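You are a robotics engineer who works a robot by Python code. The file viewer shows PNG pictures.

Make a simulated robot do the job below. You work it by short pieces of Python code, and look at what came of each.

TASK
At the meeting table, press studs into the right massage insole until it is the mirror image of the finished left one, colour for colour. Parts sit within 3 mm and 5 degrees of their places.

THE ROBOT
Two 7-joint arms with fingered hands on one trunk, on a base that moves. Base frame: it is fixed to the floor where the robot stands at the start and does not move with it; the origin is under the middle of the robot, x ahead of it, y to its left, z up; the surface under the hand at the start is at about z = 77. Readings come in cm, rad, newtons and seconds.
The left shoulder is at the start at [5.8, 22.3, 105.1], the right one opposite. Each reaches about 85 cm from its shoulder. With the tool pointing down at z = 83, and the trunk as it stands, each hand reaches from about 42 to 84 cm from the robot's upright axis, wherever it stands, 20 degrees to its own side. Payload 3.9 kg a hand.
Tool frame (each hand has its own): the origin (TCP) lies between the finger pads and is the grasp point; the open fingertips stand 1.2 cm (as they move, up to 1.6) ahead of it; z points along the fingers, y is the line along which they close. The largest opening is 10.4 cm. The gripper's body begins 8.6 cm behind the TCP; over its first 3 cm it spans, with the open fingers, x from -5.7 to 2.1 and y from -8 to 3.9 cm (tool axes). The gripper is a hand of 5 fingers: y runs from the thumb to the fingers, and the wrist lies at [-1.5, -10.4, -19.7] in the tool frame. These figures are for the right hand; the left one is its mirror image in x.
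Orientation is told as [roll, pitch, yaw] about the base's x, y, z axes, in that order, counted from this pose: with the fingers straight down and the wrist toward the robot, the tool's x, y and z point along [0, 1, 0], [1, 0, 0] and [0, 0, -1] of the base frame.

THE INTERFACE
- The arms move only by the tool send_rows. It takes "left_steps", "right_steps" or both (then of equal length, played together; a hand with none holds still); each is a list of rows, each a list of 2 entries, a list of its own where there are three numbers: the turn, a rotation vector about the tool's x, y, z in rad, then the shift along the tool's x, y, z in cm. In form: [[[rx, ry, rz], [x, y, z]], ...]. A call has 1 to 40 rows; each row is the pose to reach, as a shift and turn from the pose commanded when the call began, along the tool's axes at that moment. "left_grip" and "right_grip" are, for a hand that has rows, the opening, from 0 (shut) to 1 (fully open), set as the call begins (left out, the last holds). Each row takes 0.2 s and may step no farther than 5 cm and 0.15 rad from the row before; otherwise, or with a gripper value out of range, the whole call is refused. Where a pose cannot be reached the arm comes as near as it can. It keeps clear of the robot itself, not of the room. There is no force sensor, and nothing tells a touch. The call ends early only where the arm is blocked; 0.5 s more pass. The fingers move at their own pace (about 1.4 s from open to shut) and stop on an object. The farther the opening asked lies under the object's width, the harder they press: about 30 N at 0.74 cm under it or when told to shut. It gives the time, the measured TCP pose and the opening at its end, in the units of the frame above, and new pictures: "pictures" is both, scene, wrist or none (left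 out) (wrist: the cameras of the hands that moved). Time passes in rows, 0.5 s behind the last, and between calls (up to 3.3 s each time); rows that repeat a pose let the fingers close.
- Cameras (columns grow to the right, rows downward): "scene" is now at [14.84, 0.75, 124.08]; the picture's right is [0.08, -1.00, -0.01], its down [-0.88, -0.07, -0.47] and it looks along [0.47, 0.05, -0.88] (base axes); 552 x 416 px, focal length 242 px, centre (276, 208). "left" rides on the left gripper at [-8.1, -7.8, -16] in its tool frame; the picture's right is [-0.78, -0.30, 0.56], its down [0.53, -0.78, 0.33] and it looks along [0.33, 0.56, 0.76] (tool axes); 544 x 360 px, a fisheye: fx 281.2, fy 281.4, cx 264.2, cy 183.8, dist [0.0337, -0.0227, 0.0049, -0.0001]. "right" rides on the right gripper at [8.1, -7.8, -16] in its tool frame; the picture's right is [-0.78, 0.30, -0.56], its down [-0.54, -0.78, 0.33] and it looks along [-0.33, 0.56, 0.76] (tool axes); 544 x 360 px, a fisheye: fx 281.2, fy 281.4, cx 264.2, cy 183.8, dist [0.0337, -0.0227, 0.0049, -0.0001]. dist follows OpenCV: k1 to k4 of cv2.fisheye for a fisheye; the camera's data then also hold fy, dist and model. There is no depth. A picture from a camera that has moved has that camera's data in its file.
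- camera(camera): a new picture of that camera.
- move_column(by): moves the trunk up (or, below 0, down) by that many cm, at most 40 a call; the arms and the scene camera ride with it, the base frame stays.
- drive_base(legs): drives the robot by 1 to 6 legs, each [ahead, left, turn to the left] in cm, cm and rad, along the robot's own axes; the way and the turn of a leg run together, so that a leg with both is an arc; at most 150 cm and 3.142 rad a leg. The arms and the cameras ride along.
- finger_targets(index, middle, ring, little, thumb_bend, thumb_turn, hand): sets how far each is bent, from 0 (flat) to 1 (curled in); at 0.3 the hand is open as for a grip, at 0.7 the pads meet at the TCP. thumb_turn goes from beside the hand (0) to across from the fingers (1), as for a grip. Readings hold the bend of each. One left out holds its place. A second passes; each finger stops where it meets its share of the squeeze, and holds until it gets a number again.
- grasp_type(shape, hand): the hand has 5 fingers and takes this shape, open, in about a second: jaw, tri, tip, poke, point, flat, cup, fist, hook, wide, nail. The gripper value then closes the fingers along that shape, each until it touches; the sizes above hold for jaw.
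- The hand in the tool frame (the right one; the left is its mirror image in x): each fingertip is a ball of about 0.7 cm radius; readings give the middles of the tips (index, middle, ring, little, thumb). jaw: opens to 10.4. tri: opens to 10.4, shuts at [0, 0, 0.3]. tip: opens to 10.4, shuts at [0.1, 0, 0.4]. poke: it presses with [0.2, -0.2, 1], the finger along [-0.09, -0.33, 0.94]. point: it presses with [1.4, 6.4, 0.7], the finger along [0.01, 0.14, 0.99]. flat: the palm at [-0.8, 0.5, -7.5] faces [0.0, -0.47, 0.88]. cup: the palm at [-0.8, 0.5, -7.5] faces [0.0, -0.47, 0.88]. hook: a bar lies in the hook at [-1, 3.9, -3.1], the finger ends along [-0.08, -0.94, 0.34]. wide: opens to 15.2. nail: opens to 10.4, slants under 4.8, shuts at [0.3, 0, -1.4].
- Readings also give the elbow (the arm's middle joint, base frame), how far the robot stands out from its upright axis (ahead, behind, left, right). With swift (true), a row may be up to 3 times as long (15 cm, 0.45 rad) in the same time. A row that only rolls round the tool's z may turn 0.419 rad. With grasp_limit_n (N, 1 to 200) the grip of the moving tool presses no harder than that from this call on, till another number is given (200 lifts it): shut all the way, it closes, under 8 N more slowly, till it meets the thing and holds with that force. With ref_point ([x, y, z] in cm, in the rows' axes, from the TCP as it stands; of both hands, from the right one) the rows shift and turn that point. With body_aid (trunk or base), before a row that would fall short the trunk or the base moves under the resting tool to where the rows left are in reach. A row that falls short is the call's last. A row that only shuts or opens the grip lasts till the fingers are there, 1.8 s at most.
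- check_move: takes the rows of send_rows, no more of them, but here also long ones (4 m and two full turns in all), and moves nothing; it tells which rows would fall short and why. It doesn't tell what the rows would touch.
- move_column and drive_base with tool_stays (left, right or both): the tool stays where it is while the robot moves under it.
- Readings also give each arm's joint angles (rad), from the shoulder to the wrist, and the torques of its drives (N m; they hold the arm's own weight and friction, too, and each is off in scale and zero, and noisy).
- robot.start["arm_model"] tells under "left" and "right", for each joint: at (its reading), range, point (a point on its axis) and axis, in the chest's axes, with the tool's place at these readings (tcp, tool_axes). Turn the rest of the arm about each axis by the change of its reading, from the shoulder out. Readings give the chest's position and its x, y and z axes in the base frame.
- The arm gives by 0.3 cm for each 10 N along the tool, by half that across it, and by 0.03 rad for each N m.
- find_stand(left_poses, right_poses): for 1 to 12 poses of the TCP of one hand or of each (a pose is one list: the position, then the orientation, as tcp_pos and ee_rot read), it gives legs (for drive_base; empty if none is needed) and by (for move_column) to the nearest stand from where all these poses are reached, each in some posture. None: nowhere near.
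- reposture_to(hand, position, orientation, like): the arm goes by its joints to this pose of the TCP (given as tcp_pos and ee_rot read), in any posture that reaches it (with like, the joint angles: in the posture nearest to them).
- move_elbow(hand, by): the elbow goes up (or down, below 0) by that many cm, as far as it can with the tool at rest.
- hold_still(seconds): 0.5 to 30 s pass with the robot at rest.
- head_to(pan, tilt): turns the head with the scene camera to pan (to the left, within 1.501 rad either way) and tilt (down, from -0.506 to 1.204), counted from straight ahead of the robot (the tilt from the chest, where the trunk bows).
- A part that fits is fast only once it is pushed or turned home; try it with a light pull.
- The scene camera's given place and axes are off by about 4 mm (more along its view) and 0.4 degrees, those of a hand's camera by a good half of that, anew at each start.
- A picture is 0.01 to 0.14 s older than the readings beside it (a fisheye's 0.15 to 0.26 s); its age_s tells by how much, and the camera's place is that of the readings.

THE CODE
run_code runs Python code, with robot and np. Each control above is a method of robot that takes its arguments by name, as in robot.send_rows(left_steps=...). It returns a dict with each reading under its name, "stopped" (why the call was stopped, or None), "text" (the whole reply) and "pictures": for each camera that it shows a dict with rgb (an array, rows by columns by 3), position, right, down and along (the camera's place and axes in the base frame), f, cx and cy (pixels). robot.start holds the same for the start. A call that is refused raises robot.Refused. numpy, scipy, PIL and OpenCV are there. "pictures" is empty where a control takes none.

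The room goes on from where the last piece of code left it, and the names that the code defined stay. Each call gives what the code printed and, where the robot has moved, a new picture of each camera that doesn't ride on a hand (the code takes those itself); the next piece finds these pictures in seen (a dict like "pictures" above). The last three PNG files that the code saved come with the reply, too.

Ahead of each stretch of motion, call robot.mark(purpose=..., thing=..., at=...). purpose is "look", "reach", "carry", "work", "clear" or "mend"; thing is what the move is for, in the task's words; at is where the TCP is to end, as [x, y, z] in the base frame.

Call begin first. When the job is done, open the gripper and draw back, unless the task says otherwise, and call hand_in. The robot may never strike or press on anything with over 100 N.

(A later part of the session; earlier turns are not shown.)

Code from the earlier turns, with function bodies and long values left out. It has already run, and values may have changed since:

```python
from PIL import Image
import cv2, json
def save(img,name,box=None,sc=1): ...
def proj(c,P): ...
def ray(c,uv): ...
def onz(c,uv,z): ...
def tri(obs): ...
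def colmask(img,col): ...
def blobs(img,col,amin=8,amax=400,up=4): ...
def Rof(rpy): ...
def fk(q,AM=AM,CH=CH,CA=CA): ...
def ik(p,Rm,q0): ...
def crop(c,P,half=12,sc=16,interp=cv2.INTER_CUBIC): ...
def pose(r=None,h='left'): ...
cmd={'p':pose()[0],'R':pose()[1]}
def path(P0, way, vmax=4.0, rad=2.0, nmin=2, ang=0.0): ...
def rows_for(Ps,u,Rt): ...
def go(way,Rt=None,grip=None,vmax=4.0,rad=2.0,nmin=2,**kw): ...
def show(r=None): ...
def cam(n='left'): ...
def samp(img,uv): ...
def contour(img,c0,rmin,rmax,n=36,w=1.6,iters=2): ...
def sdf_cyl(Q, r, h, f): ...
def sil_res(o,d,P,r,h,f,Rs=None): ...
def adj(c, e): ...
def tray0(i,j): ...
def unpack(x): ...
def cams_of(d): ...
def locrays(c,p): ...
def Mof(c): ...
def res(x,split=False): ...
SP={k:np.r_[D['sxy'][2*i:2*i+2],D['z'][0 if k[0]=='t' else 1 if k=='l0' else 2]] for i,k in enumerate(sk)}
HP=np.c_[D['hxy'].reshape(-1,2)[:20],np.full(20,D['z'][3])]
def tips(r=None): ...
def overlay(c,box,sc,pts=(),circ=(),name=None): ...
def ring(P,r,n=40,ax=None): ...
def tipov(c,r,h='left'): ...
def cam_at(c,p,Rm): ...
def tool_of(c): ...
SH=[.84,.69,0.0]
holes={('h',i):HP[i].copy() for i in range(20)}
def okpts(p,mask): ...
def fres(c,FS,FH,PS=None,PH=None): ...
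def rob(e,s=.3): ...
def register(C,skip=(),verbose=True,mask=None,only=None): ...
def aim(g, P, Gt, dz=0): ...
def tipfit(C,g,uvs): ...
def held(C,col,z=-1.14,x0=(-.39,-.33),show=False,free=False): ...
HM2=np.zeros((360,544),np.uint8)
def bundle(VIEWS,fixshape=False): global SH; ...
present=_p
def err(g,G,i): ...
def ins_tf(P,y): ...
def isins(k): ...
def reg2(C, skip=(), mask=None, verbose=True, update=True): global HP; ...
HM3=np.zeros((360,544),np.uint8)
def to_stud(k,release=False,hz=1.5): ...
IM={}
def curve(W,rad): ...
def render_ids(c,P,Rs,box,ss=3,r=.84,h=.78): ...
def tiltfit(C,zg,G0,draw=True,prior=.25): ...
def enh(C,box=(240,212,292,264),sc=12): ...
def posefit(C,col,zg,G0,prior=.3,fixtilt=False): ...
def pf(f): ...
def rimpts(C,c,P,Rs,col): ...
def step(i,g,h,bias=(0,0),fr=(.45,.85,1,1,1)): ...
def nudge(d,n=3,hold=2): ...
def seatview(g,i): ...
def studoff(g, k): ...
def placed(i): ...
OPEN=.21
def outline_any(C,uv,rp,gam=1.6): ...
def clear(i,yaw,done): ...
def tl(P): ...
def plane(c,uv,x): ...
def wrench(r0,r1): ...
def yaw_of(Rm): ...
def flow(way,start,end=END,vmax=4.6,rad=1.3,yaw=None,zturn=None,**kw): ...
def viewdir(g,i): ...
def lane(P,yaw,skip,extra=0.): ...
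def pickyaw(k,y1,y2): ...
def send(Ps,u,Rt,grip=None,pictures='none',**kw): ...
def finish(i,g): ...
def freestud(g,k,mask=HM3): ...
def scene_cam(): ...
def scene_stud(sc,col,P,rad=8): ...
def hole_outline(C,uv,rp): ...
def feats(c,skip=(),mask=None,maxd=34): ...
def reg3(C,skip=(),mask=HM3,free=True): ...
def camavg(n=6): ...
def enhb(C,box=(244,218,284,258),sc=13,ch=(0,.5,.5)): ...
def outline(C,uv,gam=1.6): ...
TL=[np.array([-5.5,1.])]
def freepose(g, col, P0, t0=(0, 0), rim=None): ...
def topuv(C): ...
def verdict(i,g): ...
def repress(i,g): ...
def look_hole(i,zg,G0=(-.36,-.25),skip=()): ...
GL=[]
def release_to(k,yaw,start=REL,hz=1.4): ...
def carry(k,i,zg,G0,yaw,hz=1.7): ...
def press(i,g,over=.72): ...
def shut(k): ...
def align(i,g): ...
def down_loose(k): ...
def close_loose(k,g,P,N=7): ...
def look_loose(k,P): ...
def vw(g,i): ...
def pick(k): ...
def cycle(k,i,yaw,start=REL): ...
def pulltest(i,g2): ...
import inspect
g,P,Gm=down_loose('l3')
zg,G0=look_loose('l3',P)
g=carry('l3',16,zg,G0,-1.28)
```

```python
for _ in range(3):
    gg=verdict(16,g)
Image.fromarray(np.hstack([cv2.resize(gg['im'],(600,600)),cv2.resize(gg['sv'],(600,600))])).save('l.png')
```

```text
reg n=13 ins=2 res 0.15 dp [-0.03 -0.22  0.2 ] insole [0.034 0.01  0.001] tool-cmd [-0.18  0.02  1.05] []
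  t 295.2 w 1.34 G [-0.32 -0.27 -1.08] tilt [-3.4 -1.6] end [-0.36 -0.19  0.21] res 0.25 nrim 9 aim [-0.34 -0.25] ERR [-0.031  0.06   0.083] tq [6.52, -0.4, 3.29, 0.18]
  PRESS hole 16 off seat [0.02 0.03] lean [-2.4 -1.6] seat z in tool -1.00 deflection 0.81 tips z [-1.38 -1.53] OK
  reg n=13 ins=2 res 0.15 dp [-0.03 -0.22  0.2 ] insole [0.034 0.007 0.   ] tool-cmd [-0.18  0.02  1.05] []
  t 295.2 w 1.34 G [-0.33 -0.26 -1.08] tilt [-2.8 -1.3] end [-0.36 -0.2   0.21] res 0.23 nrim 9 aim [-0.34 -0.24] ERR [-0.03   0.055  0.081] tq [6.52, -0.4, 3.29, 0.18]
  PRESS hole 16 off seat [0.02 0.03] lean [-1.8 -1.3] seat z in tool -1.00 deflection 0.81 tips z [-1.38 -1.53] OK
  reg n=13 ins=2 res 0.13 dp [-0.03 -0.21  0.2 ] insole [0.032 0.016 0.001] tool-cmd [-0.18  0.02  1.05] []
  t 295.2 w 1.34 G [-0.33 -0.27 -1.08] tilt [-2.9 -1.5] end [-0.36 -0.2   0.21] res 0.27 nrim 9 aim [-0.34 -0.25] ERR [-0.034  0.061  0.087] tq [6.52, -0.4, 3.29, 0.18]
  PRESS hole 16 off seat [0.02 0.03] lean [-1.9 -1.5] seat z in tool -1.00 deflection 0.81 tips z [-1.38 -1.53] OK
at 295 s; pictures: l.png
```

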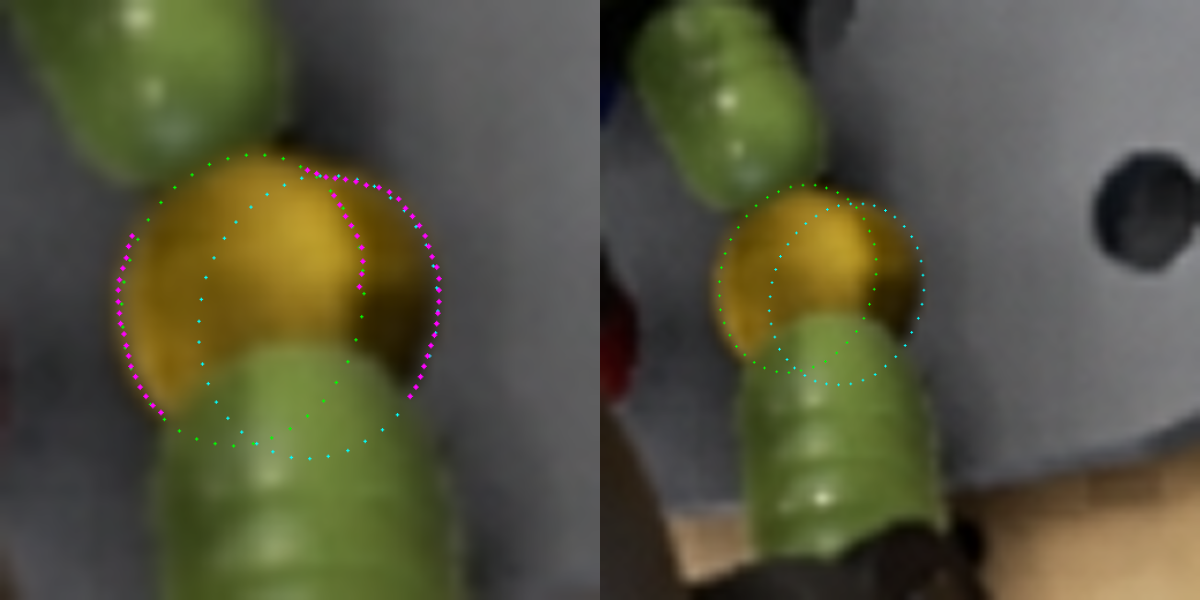

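```python
print(present.keys(), SH)
for y in (-1.4,-1.28,-1.1,-0.9,-0.8,-0.7,-0.6,-0.5):
    print(y,[round(float(lane(HP[i],y,None)),2) for i in (17,18,19)], [round(float(lane(SP[k],y,k)),2) for k in ('t32','t33','t23')])
print([ (k,present[k],SP[k].round(2)) for k in ('t32','t33','t23')])
```

```text
dict_keys(['t23', 't32', 't33', 'p0', 'p3', 'p2', 'p1', 'p5', 'p4', 'p6', 'p8', 'p7', 'p9', 'p10', 'p11', 'p12', 'p13', 'p14', 'p15', 'p16']) [np.float64(0.8343570964487953), np.float64(0.7761359243535478), 0.0]
-1.4 [-1.26, 1.66, 1.81] [-0.74, -1.01, 2.38]
-1.28 [-0.93, 1.51, 2.07] [-0.41, -0.62, 1.97]
-1.1 [-0.44, 1.27, 2.37] [0.18, 0.02, 1.41]
-0.9 [0.05, 0.96, 2.62] [0.85, 0.71, 0.95]
-0.8 [0.28, 0.76, 2.75] [1.15, 1.02, 0.82]
-0.7 [0.46, 0.54, 2.76] [1.1, 1.3, 0.76]
-0.6 [0.2, 0.3, 2.45] [1.14, 1.15, 0.8]
-0.5 [-0.08, 0.05, 2.16] [1.24, 0.82, 0.64]
[('t32', ('R', array([39.62832653,  6.10094129, 79.69804274])), array([39.63,  6.1 , 79.7 ])), ('t33', ('B', array([39.77294415,  2.10402628, 79.69804274])), array([39.77,  2.1 , 79.7 ])), ('t23', ('Y', array([44.26608348,  2.25685439, 79.69804274])), array([44.27,  2.26, 79.7 ]))]
at 295 s; pictures: none, as the robot has not moved
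```

```python
GP=np.array([-.3,-.15,-1.05]); OFF=np.array([-.11,0,.24]); SHEET=[]
g2=cycle('t32',17,-0.7)
```

```text
== t32 -> 17 R pick yaw -1.00 lane at hole 0.46
  reg n=3 ins=0 res 0.11 dp [-0.01  0.05  0.13] insole [0. 0. 0.] tool-cmd [-0.12 -0.1   0.34] []
  down: left to go [ 0.    0.01 -0.05] sway [-0.01 -0.02  0.1 ]
  grip t 301.5 w 1.21 map [-0.36 -0.19 -0.88] G [-0.38 -0.14 -0.88] tilt [-1.8 -0.8] end [-0.4  -0.1   0.42] res 0.15 nrim 12 tq [12.78, 0.76, 5.34, 0.94]
  reg n=18 ins=2 res 0.13 dp [-0.06  0.01  0.04] insole [0.015 0.005 0.002] tool-cmd [-0.02 -0.02  0.14] []
  t 304.8 w 1.18 G [-0.36 -0.11 -0.88] tilt [ 0.9 -5.1] end [-0.47 -0.13  0.41] res 0.09 nrim 12 aim [-0.41 -0.12] ERR [ 0.082 -0.017  1.6  ] tq [8.71, 1.29, 6.59, 1.16]
  sank in the pinch by 0.00
  reg n=17 ins=1 res 0.14 dp [-0.04 -0.01 -0.06] insole [ 0.059 -0.007  0.001] tool-cmd [ 0.07 -0.01  0.14] []
  t 306.1 w 1.18 G [-0.39 -0.21 -0.88] tilt [-4.4 -2.4] end [-0.45 -0.11  0.41] res 0.21 nrim 12 aim [-0.42 -0.15] ERR [0.151 0.015 0.64 ] tq [9.47, 1.42, 6.11, 1.07]
  reg n=17 ins=1 res 0.13 dp [ 0.   -0.06  0.01] insole [ 0.057 -0.011  0.001] tool-cmd [-0.06 -0.03  0.14] []
  t 307.2 w 1.18 G [-0.39 -0.21 -0.88] tilt [-3.8 -2.3] end [-0.45 -0.12  0.41] res 0.13 nrim 12 aim [-0.42 -0.16] ERR [-0.092 -0.008  0.621] tq [9.75, 1.2, 6.23, 0.94]
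  reg n=16 ins=1 res 0.12 dp [-0.07 -0.13  0.06] insole [ 0.059 -0.014  0.001] tool-cmd [-0.03 -0.03  0.89] []
  t 308.9 w 1.38 G [-0.36 -0.09 -0.88] tilt [-1.6 -0.7] end [-0.38 -0.05  0.42] res 0.19 nrim 12 aim [-0.36 -0.08] ERR [ 0.119 -0.002 -0.136] tq [4.56, 0.49, 1.74, 0.57]
  PRESS hole 17 off seat [ 0.02 -0.01] lean [ 0.4 -0.7] seat z in tool -1.02 deflection 0.65 tips z [-1.41 -1.62] OK
at 309 s; pictures: scene, l.png
```

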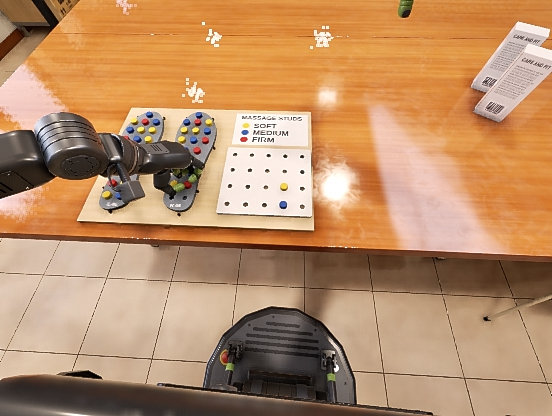

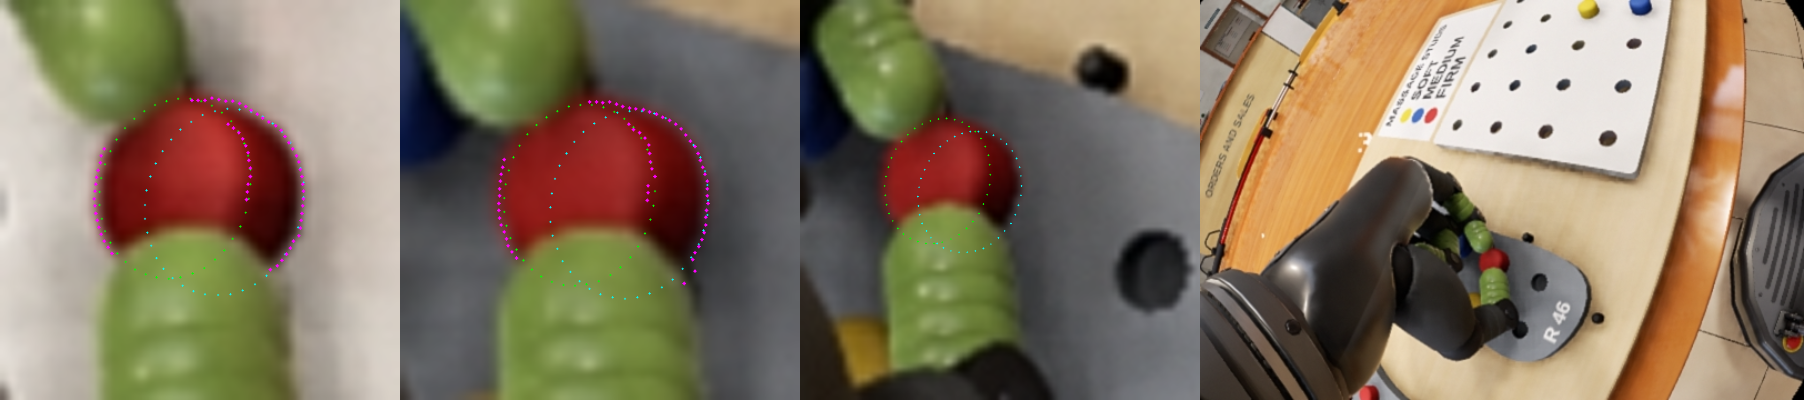

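```python
carry0=carry; finish0=finish
carry=lambda k,i,zg,G0,yaw: carry0(k,i,zg,G0,yaw,hz=2.5)
finish=lambda i,g: g
try:
    g=cycle('t33',18,-1.28)
finally:
    carry=carry0; finish=finish0
Image.fromarray(np.hstack([cv2.resize(g['im'],(520,520)),cv2.resize(g['c']['rgb'],(786,520))])).save('l.png')
```

```text
== t33 -> 18 B pick yaw -1.00 lane at hole 0.73
  reg n=2 ins=0 res 0.11 dp [ 0.08 -0.14  0.15] insole [0. 0. 0.] tool-cmd [ 0.01 -0.08  0.34] []
  down: left to go [-0.06  0.   -0.05] sway [0.12 0.01 0.1 ]
  grip t 315.1 w 1.14 map [-0.47 -0.12 -0.84] G [-0.56 -0.12 -0.84] tilt [-2.3 -0.2] end [-0.57 -0.07  0.46] res 0.21 nrim 13 tq [12.8, 0.38, 5.15, 1.84]
Traceback (most recent call last):
  File "code105", line 5, in <module>
    g=cycle('t33',18,-1.28)
  File "code89", line 20, in cycle
    zg,G0=pick(k);TL[:]=[np.zeros(2)];GL.clear();g=carry(k,i,zg,G0,yaw);return finish(i,g)
          ~~~~^^^
  File "code89", line 12, in pick
    assert .6<r['left_gripper_width']<1.6 and -.85>Gm[2]>-1.19
           ^^^^^^^^^^^^^^^^^^^^^^^^^^^^^^^^^^^^^^^^^^^^^^^^^^^
AssertionError
at 315 s; pictures: scene
```

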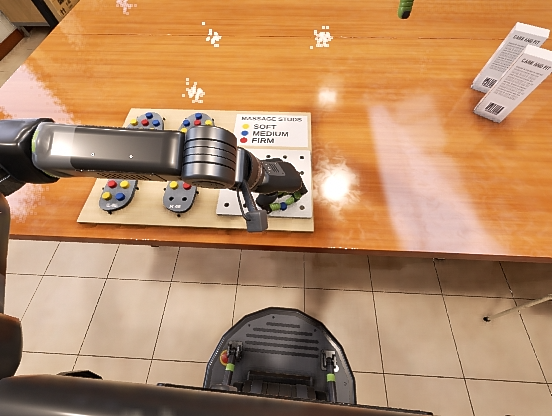

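```python
show()
c=camavg(3) if 'n' in inspect.signature(camavg).parameters or True else None
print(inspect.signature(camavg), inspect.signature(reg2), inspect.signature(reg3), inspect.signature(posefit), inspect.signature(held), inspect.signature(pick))
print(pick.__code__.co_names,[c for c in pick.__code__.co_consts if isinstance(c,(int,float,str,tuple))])
print(IM.keys(), IM['grip'].keys())
Image.fromarray(np.hstack([cv2.resize(IM['grip']['im'],(620,620)),cv2.resize(c['rgb'],(937,620))])).save('l.png')
```

```text
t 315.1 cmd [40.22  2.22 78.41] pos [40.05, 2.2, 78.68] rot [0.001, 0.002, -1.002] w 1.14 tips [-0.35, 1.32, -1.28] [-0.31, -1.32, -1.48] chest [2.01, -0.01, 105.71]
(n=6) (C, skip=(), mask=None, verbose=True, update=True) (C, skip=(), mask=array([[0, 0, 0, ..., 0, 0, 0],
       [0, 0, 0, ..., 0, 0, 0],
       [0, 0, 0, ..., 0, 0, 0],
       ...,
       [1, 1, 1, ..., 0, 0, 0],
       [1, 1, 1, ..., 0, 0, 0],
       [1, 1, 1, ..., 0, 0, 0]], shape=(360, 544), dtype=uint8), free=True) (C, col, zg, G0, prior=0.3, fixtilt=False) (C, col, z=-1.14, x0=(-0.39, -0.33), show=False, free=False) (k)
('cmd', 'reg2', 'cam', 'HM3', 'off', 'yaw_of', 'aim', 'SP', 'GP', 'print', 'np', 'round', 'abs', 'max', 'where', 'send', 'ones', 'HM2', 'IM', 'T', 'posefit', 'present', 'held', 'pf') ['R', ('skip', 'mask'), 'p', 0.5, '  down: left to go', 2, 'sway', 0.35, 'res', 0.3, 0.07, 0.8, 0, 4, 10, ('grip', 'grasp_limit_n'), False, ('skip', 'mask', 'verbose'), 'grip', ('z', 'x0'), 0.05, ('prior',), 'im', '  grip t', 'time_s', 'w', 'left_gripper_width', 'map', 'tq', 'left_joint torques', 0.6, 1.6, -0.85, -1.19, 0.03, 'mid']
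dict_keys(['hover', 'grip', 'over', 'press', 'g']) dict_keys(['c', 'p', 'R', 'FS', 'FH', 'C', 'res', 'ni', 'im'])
at 315 s; pictures: l.png
```

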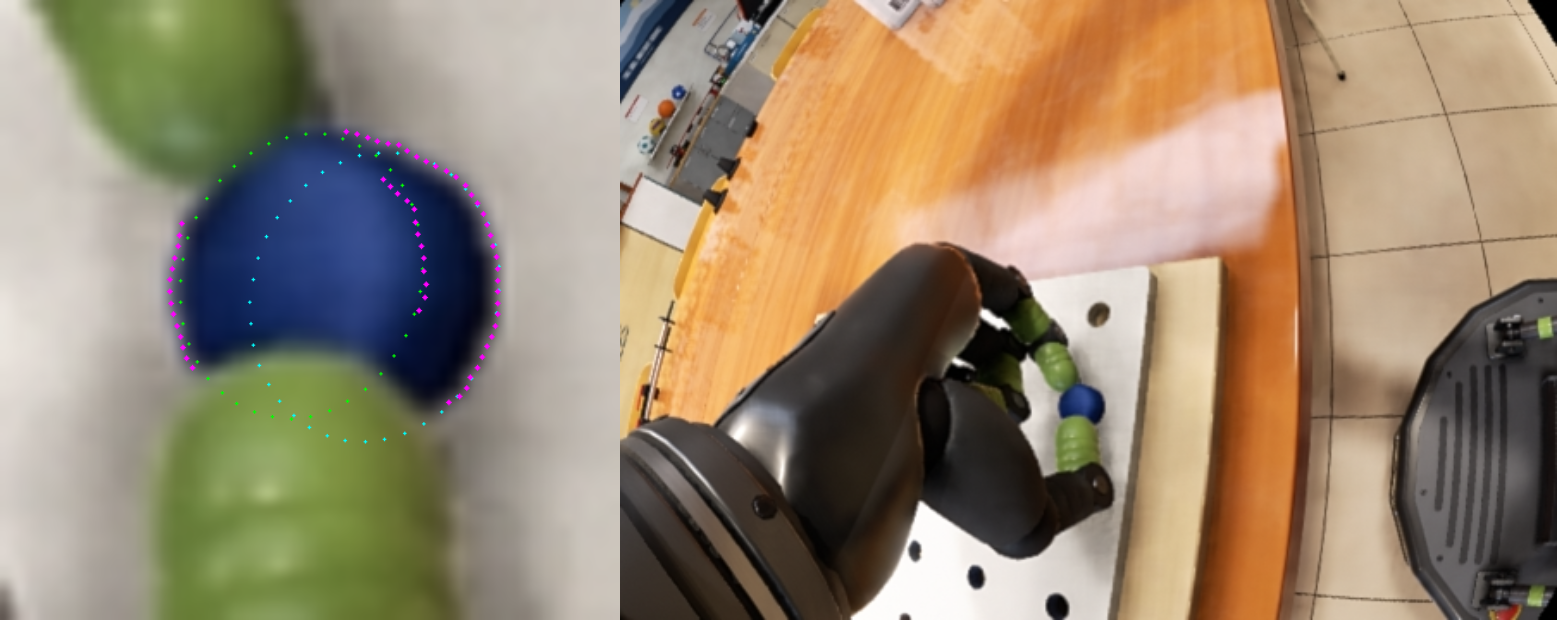

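```python
c=camavg(6)
for mk in (HM2,HM3):
    gg=reg3(c,skip=('t33',),mask=mk)
    print('stud in tool',(gg['R'].T@(SP['t33']-gg['p'])).round(2))
print(type(gg), gg.keys())
for z in (-.84,-.95,-1.05):
    h=held(gg['C'],'B',z=z,x0=(-.55,-.15))
    print(z,{k:(np.round(v,3) if not isinstance(v,(list,dict)) and np.size(v)<5 else '..') for k,v in h.items()} if isinstance(h,dict) else h[:2])
h=held(gg['C'],'B',z=-.95,x0=(-.55,-.15),free=True)
print({k:(np.round(v,3) if not isinstance(v,(list,dict)) and np.size(v)<5 else '..') for k,v in h.items()} if isinstance(h,dict) else h[:2])
```

```text
reg3 [(('t', 3, 4), 0.25), (('t', 2, 1), 0.09), (('t', 1, 1), 0.3)] dp [ 0.08 -0.02 -0.01] dr [ 0.002 -0.002 -0.   ] tool-cmd [0.05 0.03 0.42]
stud in tool [-0.49 -0.14 -0.88]
  reg3 [(('t', 3, 4), 0.25), (('t', 2, 1), 0.09), (('t', 1, 1), 0.3)] dp [ 0.08 -0.02 -0.01] dr [ 0.002 -0.002 -0.   ] tool-cmd [0.05 0.03 0.42]
stud in tool [-0.49 -0.14 -0.88]
<class 'dict'> dict_keys(['c', 'p', 'R', 'C', 'res'])
-0.84 (array([-0.55692729, -0.11849803, -0.84      ]), np.float64(0.13752358943148843))
-0.95 (array([-0.61165853, -0.17584347, -0.95      ]), np.float64(0.10435479332027875))
-1.05 (array([-0.65992434, -0.2279935 , -1.05      ]), np.float64(0.13323390677757313))
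(array([-0.61165853, -0.17584347, -0.95      ]), np.float64(0.10435479332027875))
at 315 s; pictures: none, as the robot has not moved
```

```python
d=cmd['R']@np.array([-0.22,0.0,0.2])
p0=cmd['p'].copy()
robot.mark(purpose='mend',thing='blue stud',at=np.round(p0+d,1).tolist())
send([p0+d*f for f in (0,0.4,0.85,1,1)],np.ones(5),cmd['R'],grip=OPEN)
c=camavg(3)
gg=reg3(c,skip=('t33',),mask=HM3)
print('stud in tool',(gg['R'].T@(SP['t33']-gg['p'])).round(2))
h=held(gg['C'],'B',z=-1.05,x0=(-.35,-.15)); print(h[:2])
show()
Image.fromarray(c['rgb'][170:310,200:340]).resize((700,700),Image.BICUBIC).save('l.png')
```

```text
reg3 [(('t', 3, 4), 0.17), (('t', 2, 1), 0.13)] dp [ 0.02 -0.1   0.09] dr [ 0.001 -0.001 -0.001] tool-cmd [0.03 0.02 0.31]
stud in tool [-0.25 -0.14 -1.18]
(array([-0.25383297, -0.06814546, -1.05      ]), np.float64(0.20901166097842505))
t 317.1 cmd [40.03  2.1  78.21] pos [39.96, 2.12, 78.49] rot [0.001, 0.002, -1.002] w 2.22 tips [-0.29, 1.76, -1.37] [-0.32, -1.88, -1.51] chest [2.02, -0.01, 105.71]
at 317 s; pictures: scene, l.png
```

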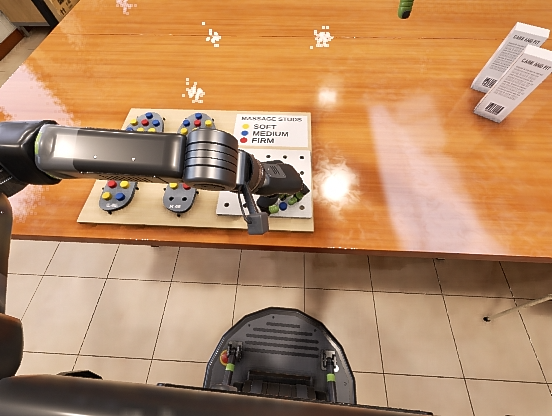

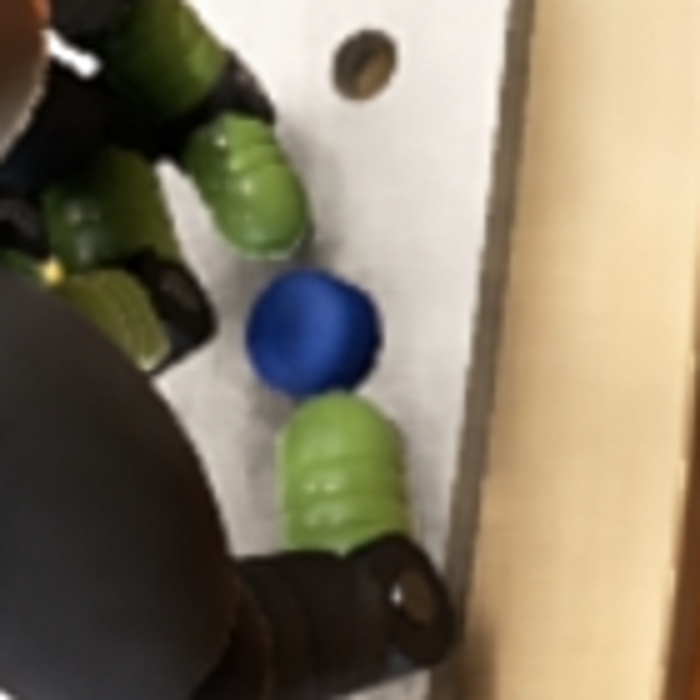

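```python
send([cmd['p']]*4,np.ones(4),cmd['R'],grip=0,grasp_limit_n=10)
c=camavg(3)
gg=reg3(c,skip=('t33',),mask=HM2)
Gm=(gg['R'].T@(SP['t33']-gg['p'])); print('stud in tool',Gm.round(2))
h=held(gg['C'],'B',z=Gm[2],x0=Gm[:2]); print(h[:2])
f=posefit(gg['C'],'B',Gm[2],h[0][:2],prior=.05); print(pf(f))
gg['im']=f['im']; gg['f']=f; IM['grip']=gg
show()
Image.fromarray(f['im']).save('l.png')
```

```text
reg3 [(('t', 3, 4), 0.11), (('t', 2, 1), 0.13)] dp [ 0.03 -0.12  0.09] dr [ 0.001 -0.    -0.   ] tool-cmd [0.04 0.02 0.32]
stud in tool [-0.25 -0.15 -1.17]
(array([-0.27682896, -0.13265819, -1.16873249]), np.float64(0.11540400042174474))
G [-0.27 -0.13 -1.17] tilt [-0.7 -1.5] end [-0.3  -0.12  0.13] res 0.15 nrim 11
t 319.0 cmd [40.03  2.1  78.21] pos [39.97, 2.12, 78.51] rot [0.001, 0.002, -1.002] w 1.08 tips [-0.3, 1.17, -1.27] [-0.33, -1.56, -1.54] chest [2.02, -0.01, 105.71]
at 319 s; pictures: scene, l.png
```

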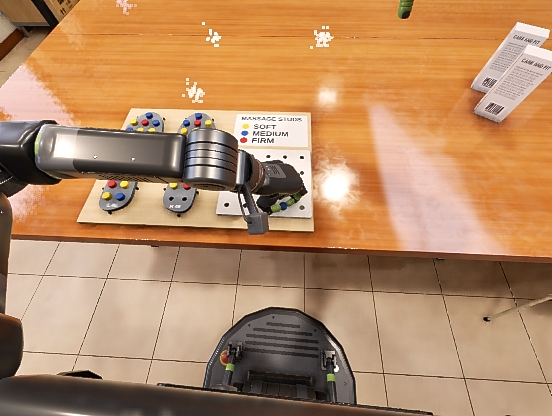

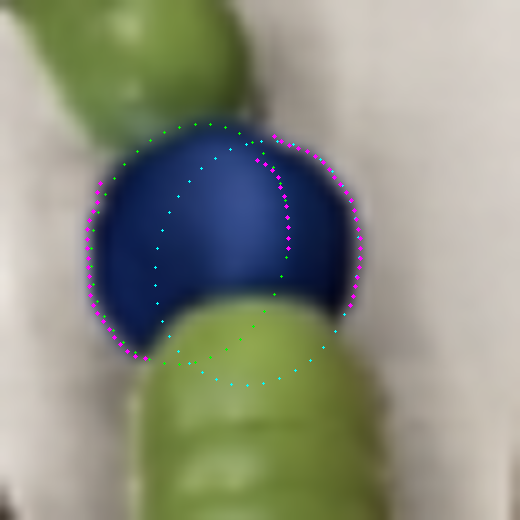

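```python
TL[:]=[np.zeros(2)];GL.clear()
g=carry('t33',18,-1.14,np.array([-.27,-.12]),-1.28,hz=2.4)
Image.fromarray(np.hstack([cv2.resize(g['im'],(520,520)),cv2.resize(g['c']['rgb'],(786,520))])).save('l.png')
```

```text
reg n=8 ins=1 res 0.12 dp [-0.04 -0.22  0.06] insole [ 0.104  0.022 -0.   ] tool-cmd [ 0.01 -0.15  0.33] []
  t 322.6 w 1.06 G [-0.26 -0.18 -1.11] tilt [-8.6 -0.5] end [-0.27  0.02  0.18] res 0.29 nrim 11 aim [-0.26 -0.09] ERR [ 0.129 -0.033  2.491] tq [9.24, 1.5, 6.42, 0.79]
  sank in the pinch by -0.01
at 323 s; pictures: scene, l.png
```

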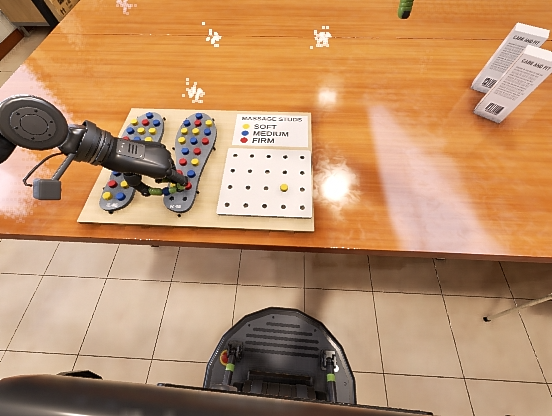

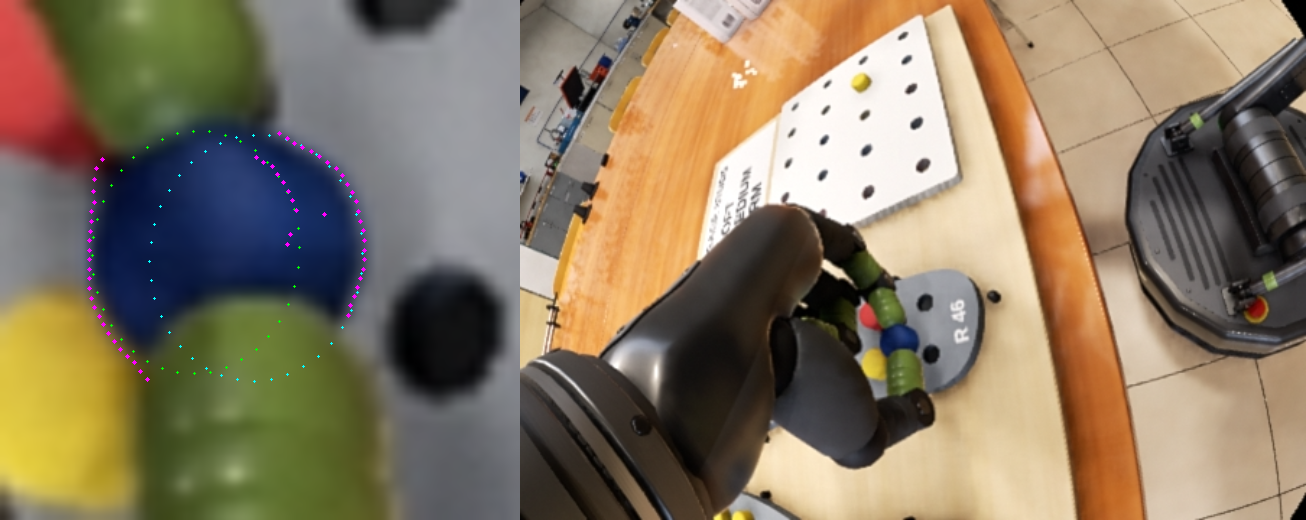

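```python
print(TL, len(GL))
c=camavg(5)
gg=reg2(c,mask=HM2)
print(HP[18],HP[19], [k for k,_ in gg['FH']])
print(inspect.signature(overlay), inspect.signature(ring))
im=overlay(gg['c'],(250,190,310,265),12,[(ring(HP[18],0.505),(255,0,0)),(ring(HP[19],0.505),(255,0,0))]) if True else None
Image.fromarray(im).save('l.png')
```

```text
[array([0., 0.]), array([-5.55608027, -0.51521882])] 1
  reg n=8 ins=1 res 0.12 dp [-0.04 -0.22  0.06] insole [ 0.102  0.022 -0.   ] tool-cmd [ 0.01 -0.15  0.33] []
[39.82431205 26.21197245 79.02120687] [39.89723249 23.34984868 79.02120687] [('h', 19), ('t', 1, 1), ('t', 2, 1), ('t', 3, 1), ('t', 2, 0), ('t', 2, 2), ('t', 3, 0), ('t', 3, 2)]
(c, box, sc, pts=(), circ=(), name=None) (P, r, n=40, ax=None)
at 323 s; pictures: l.png
```

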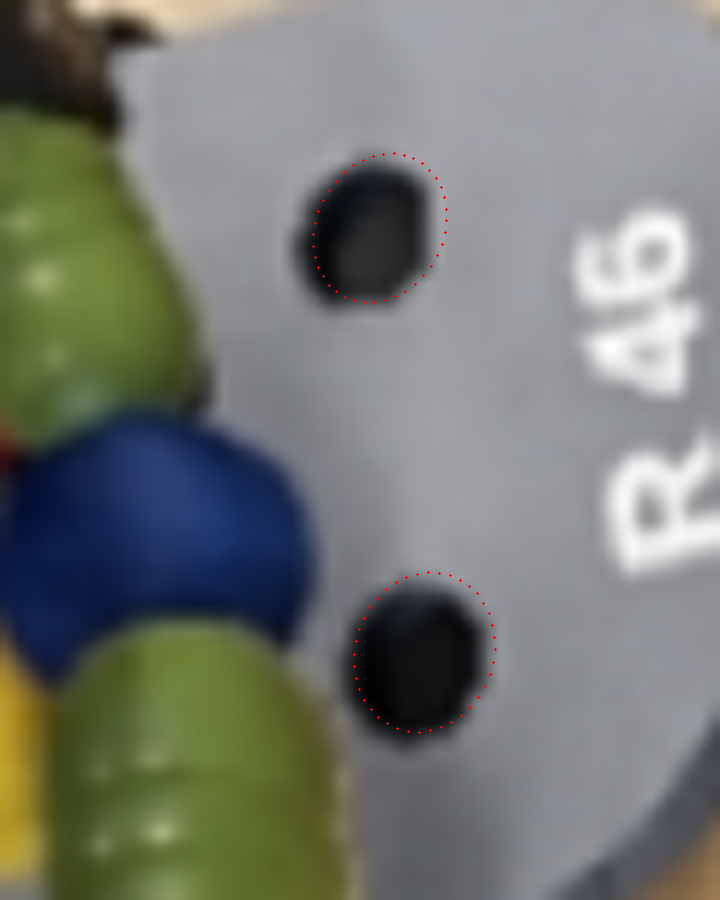

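```python
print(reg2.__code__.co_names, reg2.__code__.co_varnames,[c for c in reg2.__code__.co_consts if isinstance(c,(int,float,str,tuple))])
print(gg['c'].keys(), gg['c']['position'], gg['C']['position'], c['position'])
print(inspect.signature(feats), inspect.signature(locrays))
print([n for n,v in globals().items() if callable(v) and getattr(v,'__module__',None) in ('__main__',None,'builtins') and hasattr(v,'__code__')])
print(holes[18] if not isinstance(holes,dict) else list(holes.items())[-3:])
```

```text
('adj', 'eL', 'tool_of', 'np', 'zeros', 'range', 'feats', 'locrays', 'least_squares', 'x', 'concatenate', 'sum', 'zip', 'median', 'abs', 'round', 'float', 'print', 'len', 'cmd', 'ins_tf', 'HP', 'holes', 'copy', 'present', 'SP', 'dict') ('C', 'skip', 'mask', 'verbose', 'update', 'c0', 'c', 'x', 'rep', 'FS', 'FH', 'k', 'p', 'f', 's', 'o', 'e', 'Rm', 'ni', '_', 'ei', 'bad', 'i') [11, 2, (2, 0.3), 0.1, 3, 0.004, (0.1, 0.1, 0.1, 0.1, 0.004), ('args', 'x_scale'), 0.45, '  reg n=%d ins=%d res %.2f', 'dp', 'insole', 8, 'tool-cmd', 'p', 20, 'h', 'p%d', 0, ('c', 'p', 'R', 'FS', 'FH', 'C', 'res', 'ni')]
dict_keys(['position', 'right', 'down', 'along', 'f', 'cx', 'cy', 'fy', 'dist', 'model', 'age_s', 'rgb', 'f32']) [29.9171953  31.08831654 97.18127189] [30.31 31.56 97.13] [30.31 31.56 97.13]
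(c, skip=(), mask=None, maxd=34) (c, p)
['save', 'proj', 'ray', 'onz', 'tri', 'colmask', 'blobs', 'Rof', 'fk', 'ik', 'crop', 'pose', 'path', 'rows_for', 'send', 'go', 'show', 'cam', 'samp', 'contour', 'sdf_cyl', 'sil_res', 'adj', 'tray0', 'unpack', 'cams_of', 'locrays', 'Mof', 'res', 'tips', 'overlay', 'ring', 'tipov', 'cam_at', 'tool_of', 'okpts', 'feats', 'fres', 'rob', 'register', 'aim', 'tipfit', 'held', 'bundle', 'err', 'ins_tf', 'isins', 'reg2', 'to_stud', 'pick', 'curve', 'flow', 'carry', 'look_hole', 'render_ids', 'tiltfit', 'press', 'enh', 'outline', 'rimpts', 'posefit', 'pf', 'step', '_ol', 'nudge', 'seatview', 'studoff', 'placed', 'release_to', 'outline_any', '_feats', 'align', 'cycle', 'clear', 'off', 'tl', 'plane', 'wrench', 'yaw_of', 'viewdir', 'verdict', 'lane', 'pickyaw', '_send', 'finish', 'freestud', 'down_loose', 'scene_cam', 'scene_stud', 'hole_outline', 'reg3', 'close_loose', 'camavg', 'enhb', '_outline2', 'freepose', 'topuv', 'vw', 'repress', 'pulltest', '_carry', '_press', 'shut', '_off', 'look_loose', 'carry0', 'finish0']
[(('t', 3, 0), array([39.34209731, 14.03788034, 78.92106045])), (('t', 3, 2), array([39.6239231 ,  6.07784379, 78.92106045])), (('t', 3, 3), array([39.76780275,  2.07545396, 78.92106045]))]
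at 323 s; pictures: none, as the robot has not moved
```

```python
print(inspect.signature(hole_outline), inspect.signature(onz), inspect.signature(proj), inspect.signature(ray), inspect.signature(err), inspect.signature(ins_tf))
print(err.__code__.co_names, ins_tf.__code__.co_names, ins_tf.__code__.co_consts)
from scipy import ndimage as ndi
from scipy.optimize import least_squares
def hole_xy(c,P,r=0.505):
    gray=np.asarray(c.get('f32',c['rgb']),float).mean(2)
    uv0=np.asarray(proj(c,P[None]) if True else None).reshape(-1)[:2]
    pts=[]
    for a in np.linspace(0,2*np.pi,36,endpoint=False):
        rr=np.linspace(0.15,0.85,50)
        W=P[None]+np.stack([rr*np.cos(a),rr*np.sin(a),0*rr],1)
        uv=np.asarray(proj(c,W))[:,:2]
        v=ndi.map_coordinates(gray,[uv[:,1],uv[:,0]],order=1)
        lo=v[:10].min(); hi=v[-5:].mean()
        if hi-lo<50: continue
        t=(lo+hi)/2; j=np.nonzero(v>t)[0]
        j=j[j>0][0]; fr=(t-v[j-1])/(v[j]-v[j-1])
        pts.append(W[j-1]+(W[j]-W[j-1])*fr)
    pts=np.array(pts)
    s=least_squares(lambda x:np.linalg.norm(pts[:,:2]-x[:2],axis=1)-x[2],[P[0],P[1],r],loss='soft_l1',f_scale=.03)
    return s.x,len(pts),np.abs(s.fun).mean()
for i in (18,19):
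    x,n,e=hole_xy(gg['c'],HP[i]); print(i,(x[:2]-HP[i][:2]).round(3),x[2].round(3),n,e.round(3))
for k,P in holes:
    if k in [('t',2,0),('t',3,0),('t',3,1),('t',2,1),('h',18),('h',19)]:
        x,n,e=hole_xy(gg['c'],P); print(k,P.round(3),(x[:2]-P[:2]).round(3),x[2].round(3),n,e.round(3))
```

```text
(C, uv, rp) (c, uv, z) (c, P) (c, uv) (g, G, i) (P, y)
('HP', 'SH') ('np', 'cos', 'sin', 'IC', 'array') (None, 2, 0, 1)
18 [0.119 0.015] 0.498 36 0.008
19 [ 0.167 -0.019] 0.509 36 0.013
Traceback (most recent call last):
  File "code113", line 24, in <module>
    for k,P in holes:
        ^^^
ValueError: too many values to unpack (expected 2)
at 323 s; pictures: none, as the robot has not moved
```

```python
print([k for k in holes if k[0]=='h'])
for i in range(18):
    HP[i]=HP[i]+np.array([.12,0,0])
    k='p%d'%i
    SP[k]=SP[k]+np.array([.12,0,0]); present[k]=(present[k][0],SP[k].copy())
for it in range(3):
    for i in (18,19):
        x,n,e=hole_xy(gg['c'],HP[i]); print(i,(x[:2]-HP[i][:2]).round(3),x[2].round(3),n,e.round(3))
        HP[i]=np.array([x[0],x[1],HP[i][2]]); holes[('h',i)]=HP[i].copy()
    gg=reg2(c,mask=HM2)
print(HP[18],HP[19])
# stud pose from the unchanged outline: compare with the picture at the grip
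a=np.asarray(IM['grip']['C']['rgb'])[212:264,240:292]; b=np.asarray(c['rgb'])[212:264,240:292]
Image.fromarray(np.hstack([cv2.resize(enhb(a) if False else a,(624,624),interpolation=cv2.INTER_CUBIC),cv2.resize(b,(624,624),interpolation=cv2.INTER_CUBIC)])).save('l.png')
print(held(gg['C'],'B',z=-1.14,x0=(-.27,-.12))[:2], held(IM['grip']['C'],'B',z=-1.14,x0=(-.27,-.12))[:2])
```

```text
[('h', 18), ('h', 19)]
18 [0.119 0.015] 0.498 36 0.008
19 [ 0.167 -0.019] 0.509 36 0.013
  reg n=8 ins=1 res 0.13 dp [-0.01 -0.21  0.07] insole [-0.01   0.031 -0.001] tool-cmd [ 0.04 -0.14  0.34] []
18 [0.033 0.005] 0.496 36 0.009
19 [0.023 0.006] 0.504 36 0.012
  reg n=8 ins=1 res 0.13 dp [-0.01 -0.2   0.07] insole [-0.026  0.028 -0.001] tool-cmd [ 0.05 -0.13  0.34] []
18 [0.003 0.003] 0.495 36 0.01
19 [0.003 0.002] 0.503 36 0.011
  reg n=8 ins=1 res 0.13 dp [-0.01 -0.2   0.07] insole [-0.028  0.027 -0.001] tool-cmd [ 0.05 -0.13  0.34] []
[39.97847997 26.23463332 79.02120687] [40.09114431 23.33794072 79.02120687]
(array([-0.2887472, -0.1373738, -1.14     ]), np.float64(0.24358294903597208)) (array([-0.26178809, -0.1184309 , -1.14      ]), np.float64(0.10770440656237489))
at 323 s; pictures: l.png
```

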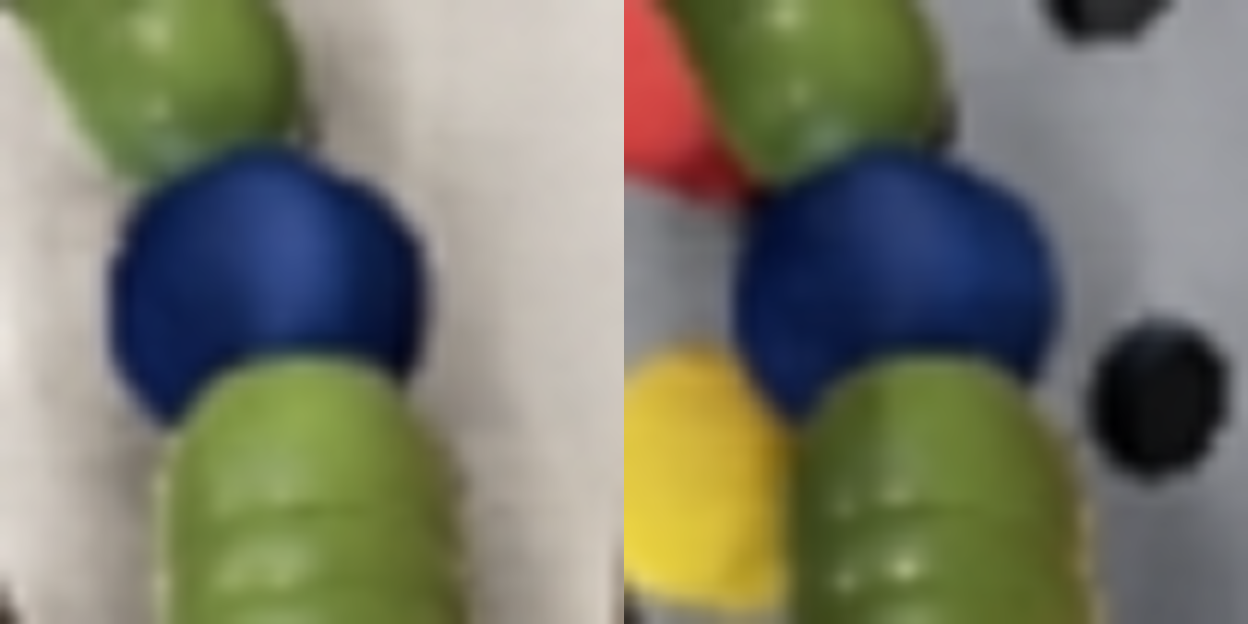

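```python
def rect(c,x0=36.2,x1=38.9,y0=22.4,y1=27.4,s=.025):
    X,Y=np.meshgrid(np.arange(x0,x1,s),np.arange(y0,y1,s))
    W=np.stack([X.ravel(),Y.ravel(),np.full(X.size,HP[18][2])],1)
    uv=np.asarray(proj(c,W))[:,:2]
    gray=np.asarray(c.get('f32',c['rgb']),float).mean(2)
    v=ndi.map_coordinates(gray,[uv[:,1],uv[:,0]],order=3).reshape(X.shape)
    return v
def hp(v): return (ndi.gaussian_filter(v,2)-ndi.gaussian_filter(v,14)).astype(np.float32)
REF=rect(gg['c'])
def label_off(c):
    v=rect(c); a=hp(REF); b=hp(v); m=16
    r=cv2.matchTemplate(b,a[m:-m,m:-m],cv2.TM_CCOEFF_NORMED)
    j,i=np.unravel_index(r.argmax(),r.shape)
    def sub(l,c_,h): return .5*(l-h)/(l-2*c_+h)
    dx=i-m+(sub(r[j,i-1],r[j,i],r[j,i+1]) if 0<i<2*m else 0); dy=j-m+(sub(r[j-1,i],r[j,i],r[j+1,i]) if 0<j<2*m else 0)
    return np.array([dx,dy])*.025,float(r.max()),v
G=np.array([-.27,-.115,-1.14])
g['e']=err(gg,G,18); print(g['e'])
TL[:]=[np.zeros(2)]; GL.clear()
step(18,g,0.7,fr=(0.4,0.8,0.97,1,1,1))
g=look_hole(18,-1.14,(-.27,-.12))
d,q,v=label_off(g['c']); print('label',d.round(3),q)
Image.fromarray(np.hstack([cv2.resize(g['im'],(520,520)),cv2.resize(g['c']['rgb'],(786,520)),np.repeat(cv2.resize(np.hstack([REF,v]).clip(0,255).astype(np.uint8),(562,520))[...,None],3,2)])).save('l.png')
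```

```text
[-0.00052657 -0.02424315  2.53477643]
  reg n=7 ins=0 res 0.13 dp [-0.09 -0.17  0.06] insole [0. 0. 0.] tool-cmd [-0.01 -0.06  0.31] []
  t 323.8 w 1.11 G [-0.32 -0.18 -1.14] tilt [-3.3 -2.2] end [-0.37 -0.1   0.16] res 0.30 nrim 9 aim [-0.33 -0.16] ERR [-0.132  0.096  0.664] tq [8.91, 1.04, 6.15, 1.0]
label [-0.077 -0.021] 0.968133270740509
at 324 s; pictures: scene, l.png
```

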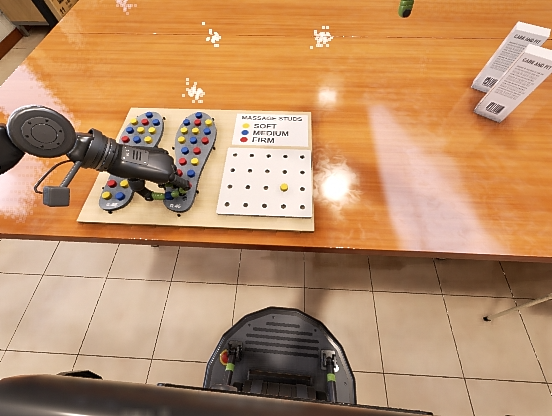

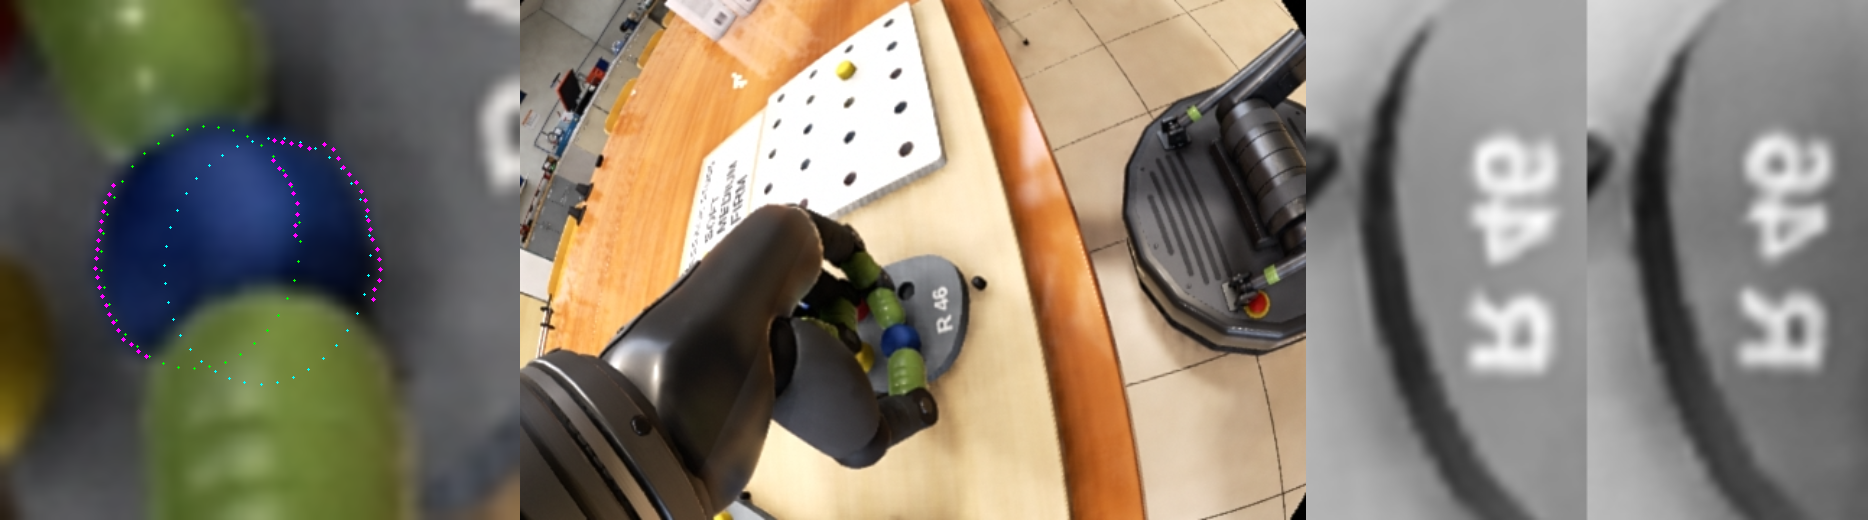

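```python
c2=camavg(6); g2=reg2(c2,mask=HM2)
d,q,v=label_off(g2['c']); print('label',d.round(3),q)
show()
def gam(a): return (255*(np.asarray(a,float)/255)**.6).clip(0,255).astype(np.uint8)
a=np.asarray(c['rgb'])[212:264,240:292]; b=np.asarray(c2['rgb'])[212:264,240:292]
Image.fromarray(np.hstack([cv2.resize(gam(a),(624,624),interpolation=cv2.INTER_CUBIC),cv2.resize(gam(b),(624,624),interpolation=cv2.INTER_CUBIC)])).save('l.png')
print(held(g2['C'],'B',z=-1.14,x0=(-.3,-.12))[:2])
f=posefit(g2['C'],'B',-1.14,(-.3,-.13),prior=.15); print(pf(f))
```

```text
reg n=7 ins=0 res 0.13 dp [-0.09 -0.17  0.06] insole [0. 0. 0.] tool-cmd [-0.01 -0.06  0.31] []
label [-0.077 -0.021] 0.968110203742981
t 323.8 cmd [40.22 26.34 79.01] pos [40.15, 26.38, 79.27] rot [-0.004, -0.001, -1.281] w 1.11 tips [-0.46, 1.22, -1.3] [-0.37, -1.45, -1.53] chest [1.96, 0.13, 105.63]
(array([-0.3442351 , -0.17025388, -1.14      ]), np.float64(0.3097888299210864))
G [-0.32 -0.18 -1.14] tilt [-3.4 -2.1] end [-0.37 -0.1   0.16] res 0.29 nrim 9
at 324 s; pictures: l.png
```

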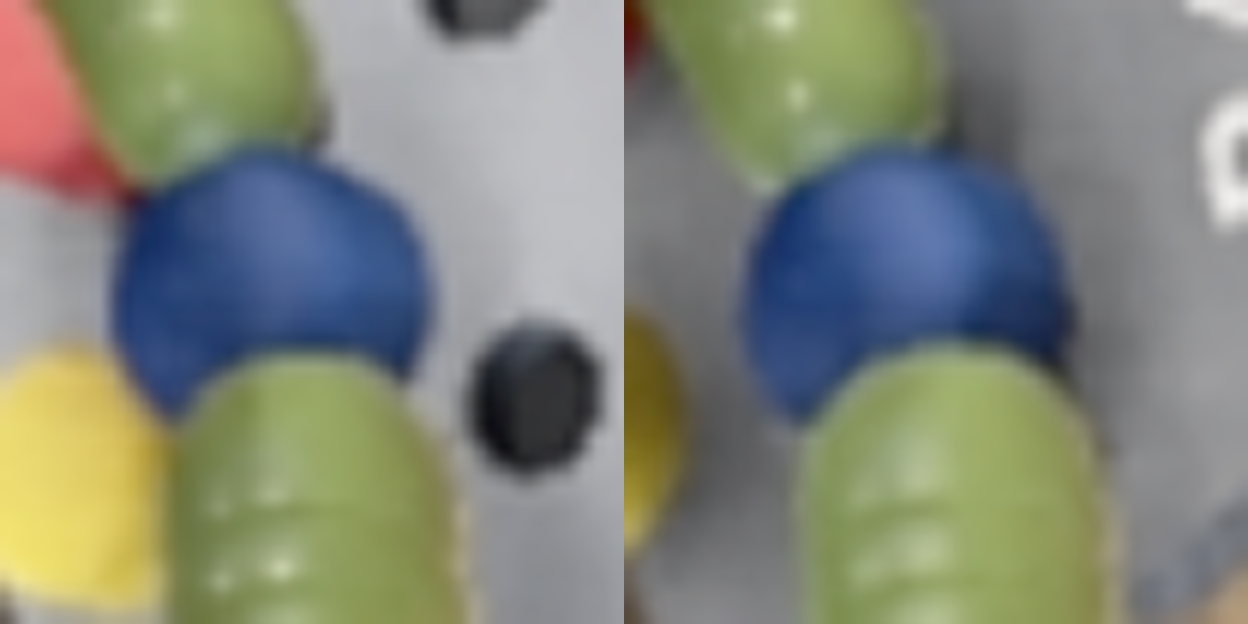

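```python
g['e']=np.array([-0.04,0.095,g['e'][2]])
g2=press(18,g)
d,q,v=label_off(g2['c']); print('label',d.round(3),q)
Image.fromarray(np.hstack([cv2.resize(g2['im'],(500,500)),cv2.resize(g2['sv'],(500,500)),cv2.resize(g2['C']['rgb'],(755,500))])).save('l.png')
```

```text
reg n=7 ins=0 res 0.14 dp [ 0.   -0.16  0.18] insole [0. 0. 0.] tool-cmd [-0.07 -0.13  0.85] []
  t 325.5 w 1.25 G [-0.3  -0.15 -1.14] tilt [-2.8 -0.4] end [-0.3  -0.09  0.16] res 0.36 nrim 10 aim [-0.3  -0.13] ERR [-0.113 -0.078 -0.183] tq [6.38, 0.92, 3.39, 0.74]
  PRESS hole 18 off seat [-0.23 -0.02] lean [ 0.2 -0.4] seat z in tool -1.32 deflection 0.61 tips z [-1.42 -1.56] MISSED
label [-0.225 -0.046] 0.9527561664581299
at 325 s; pictures: scene, l.png
```

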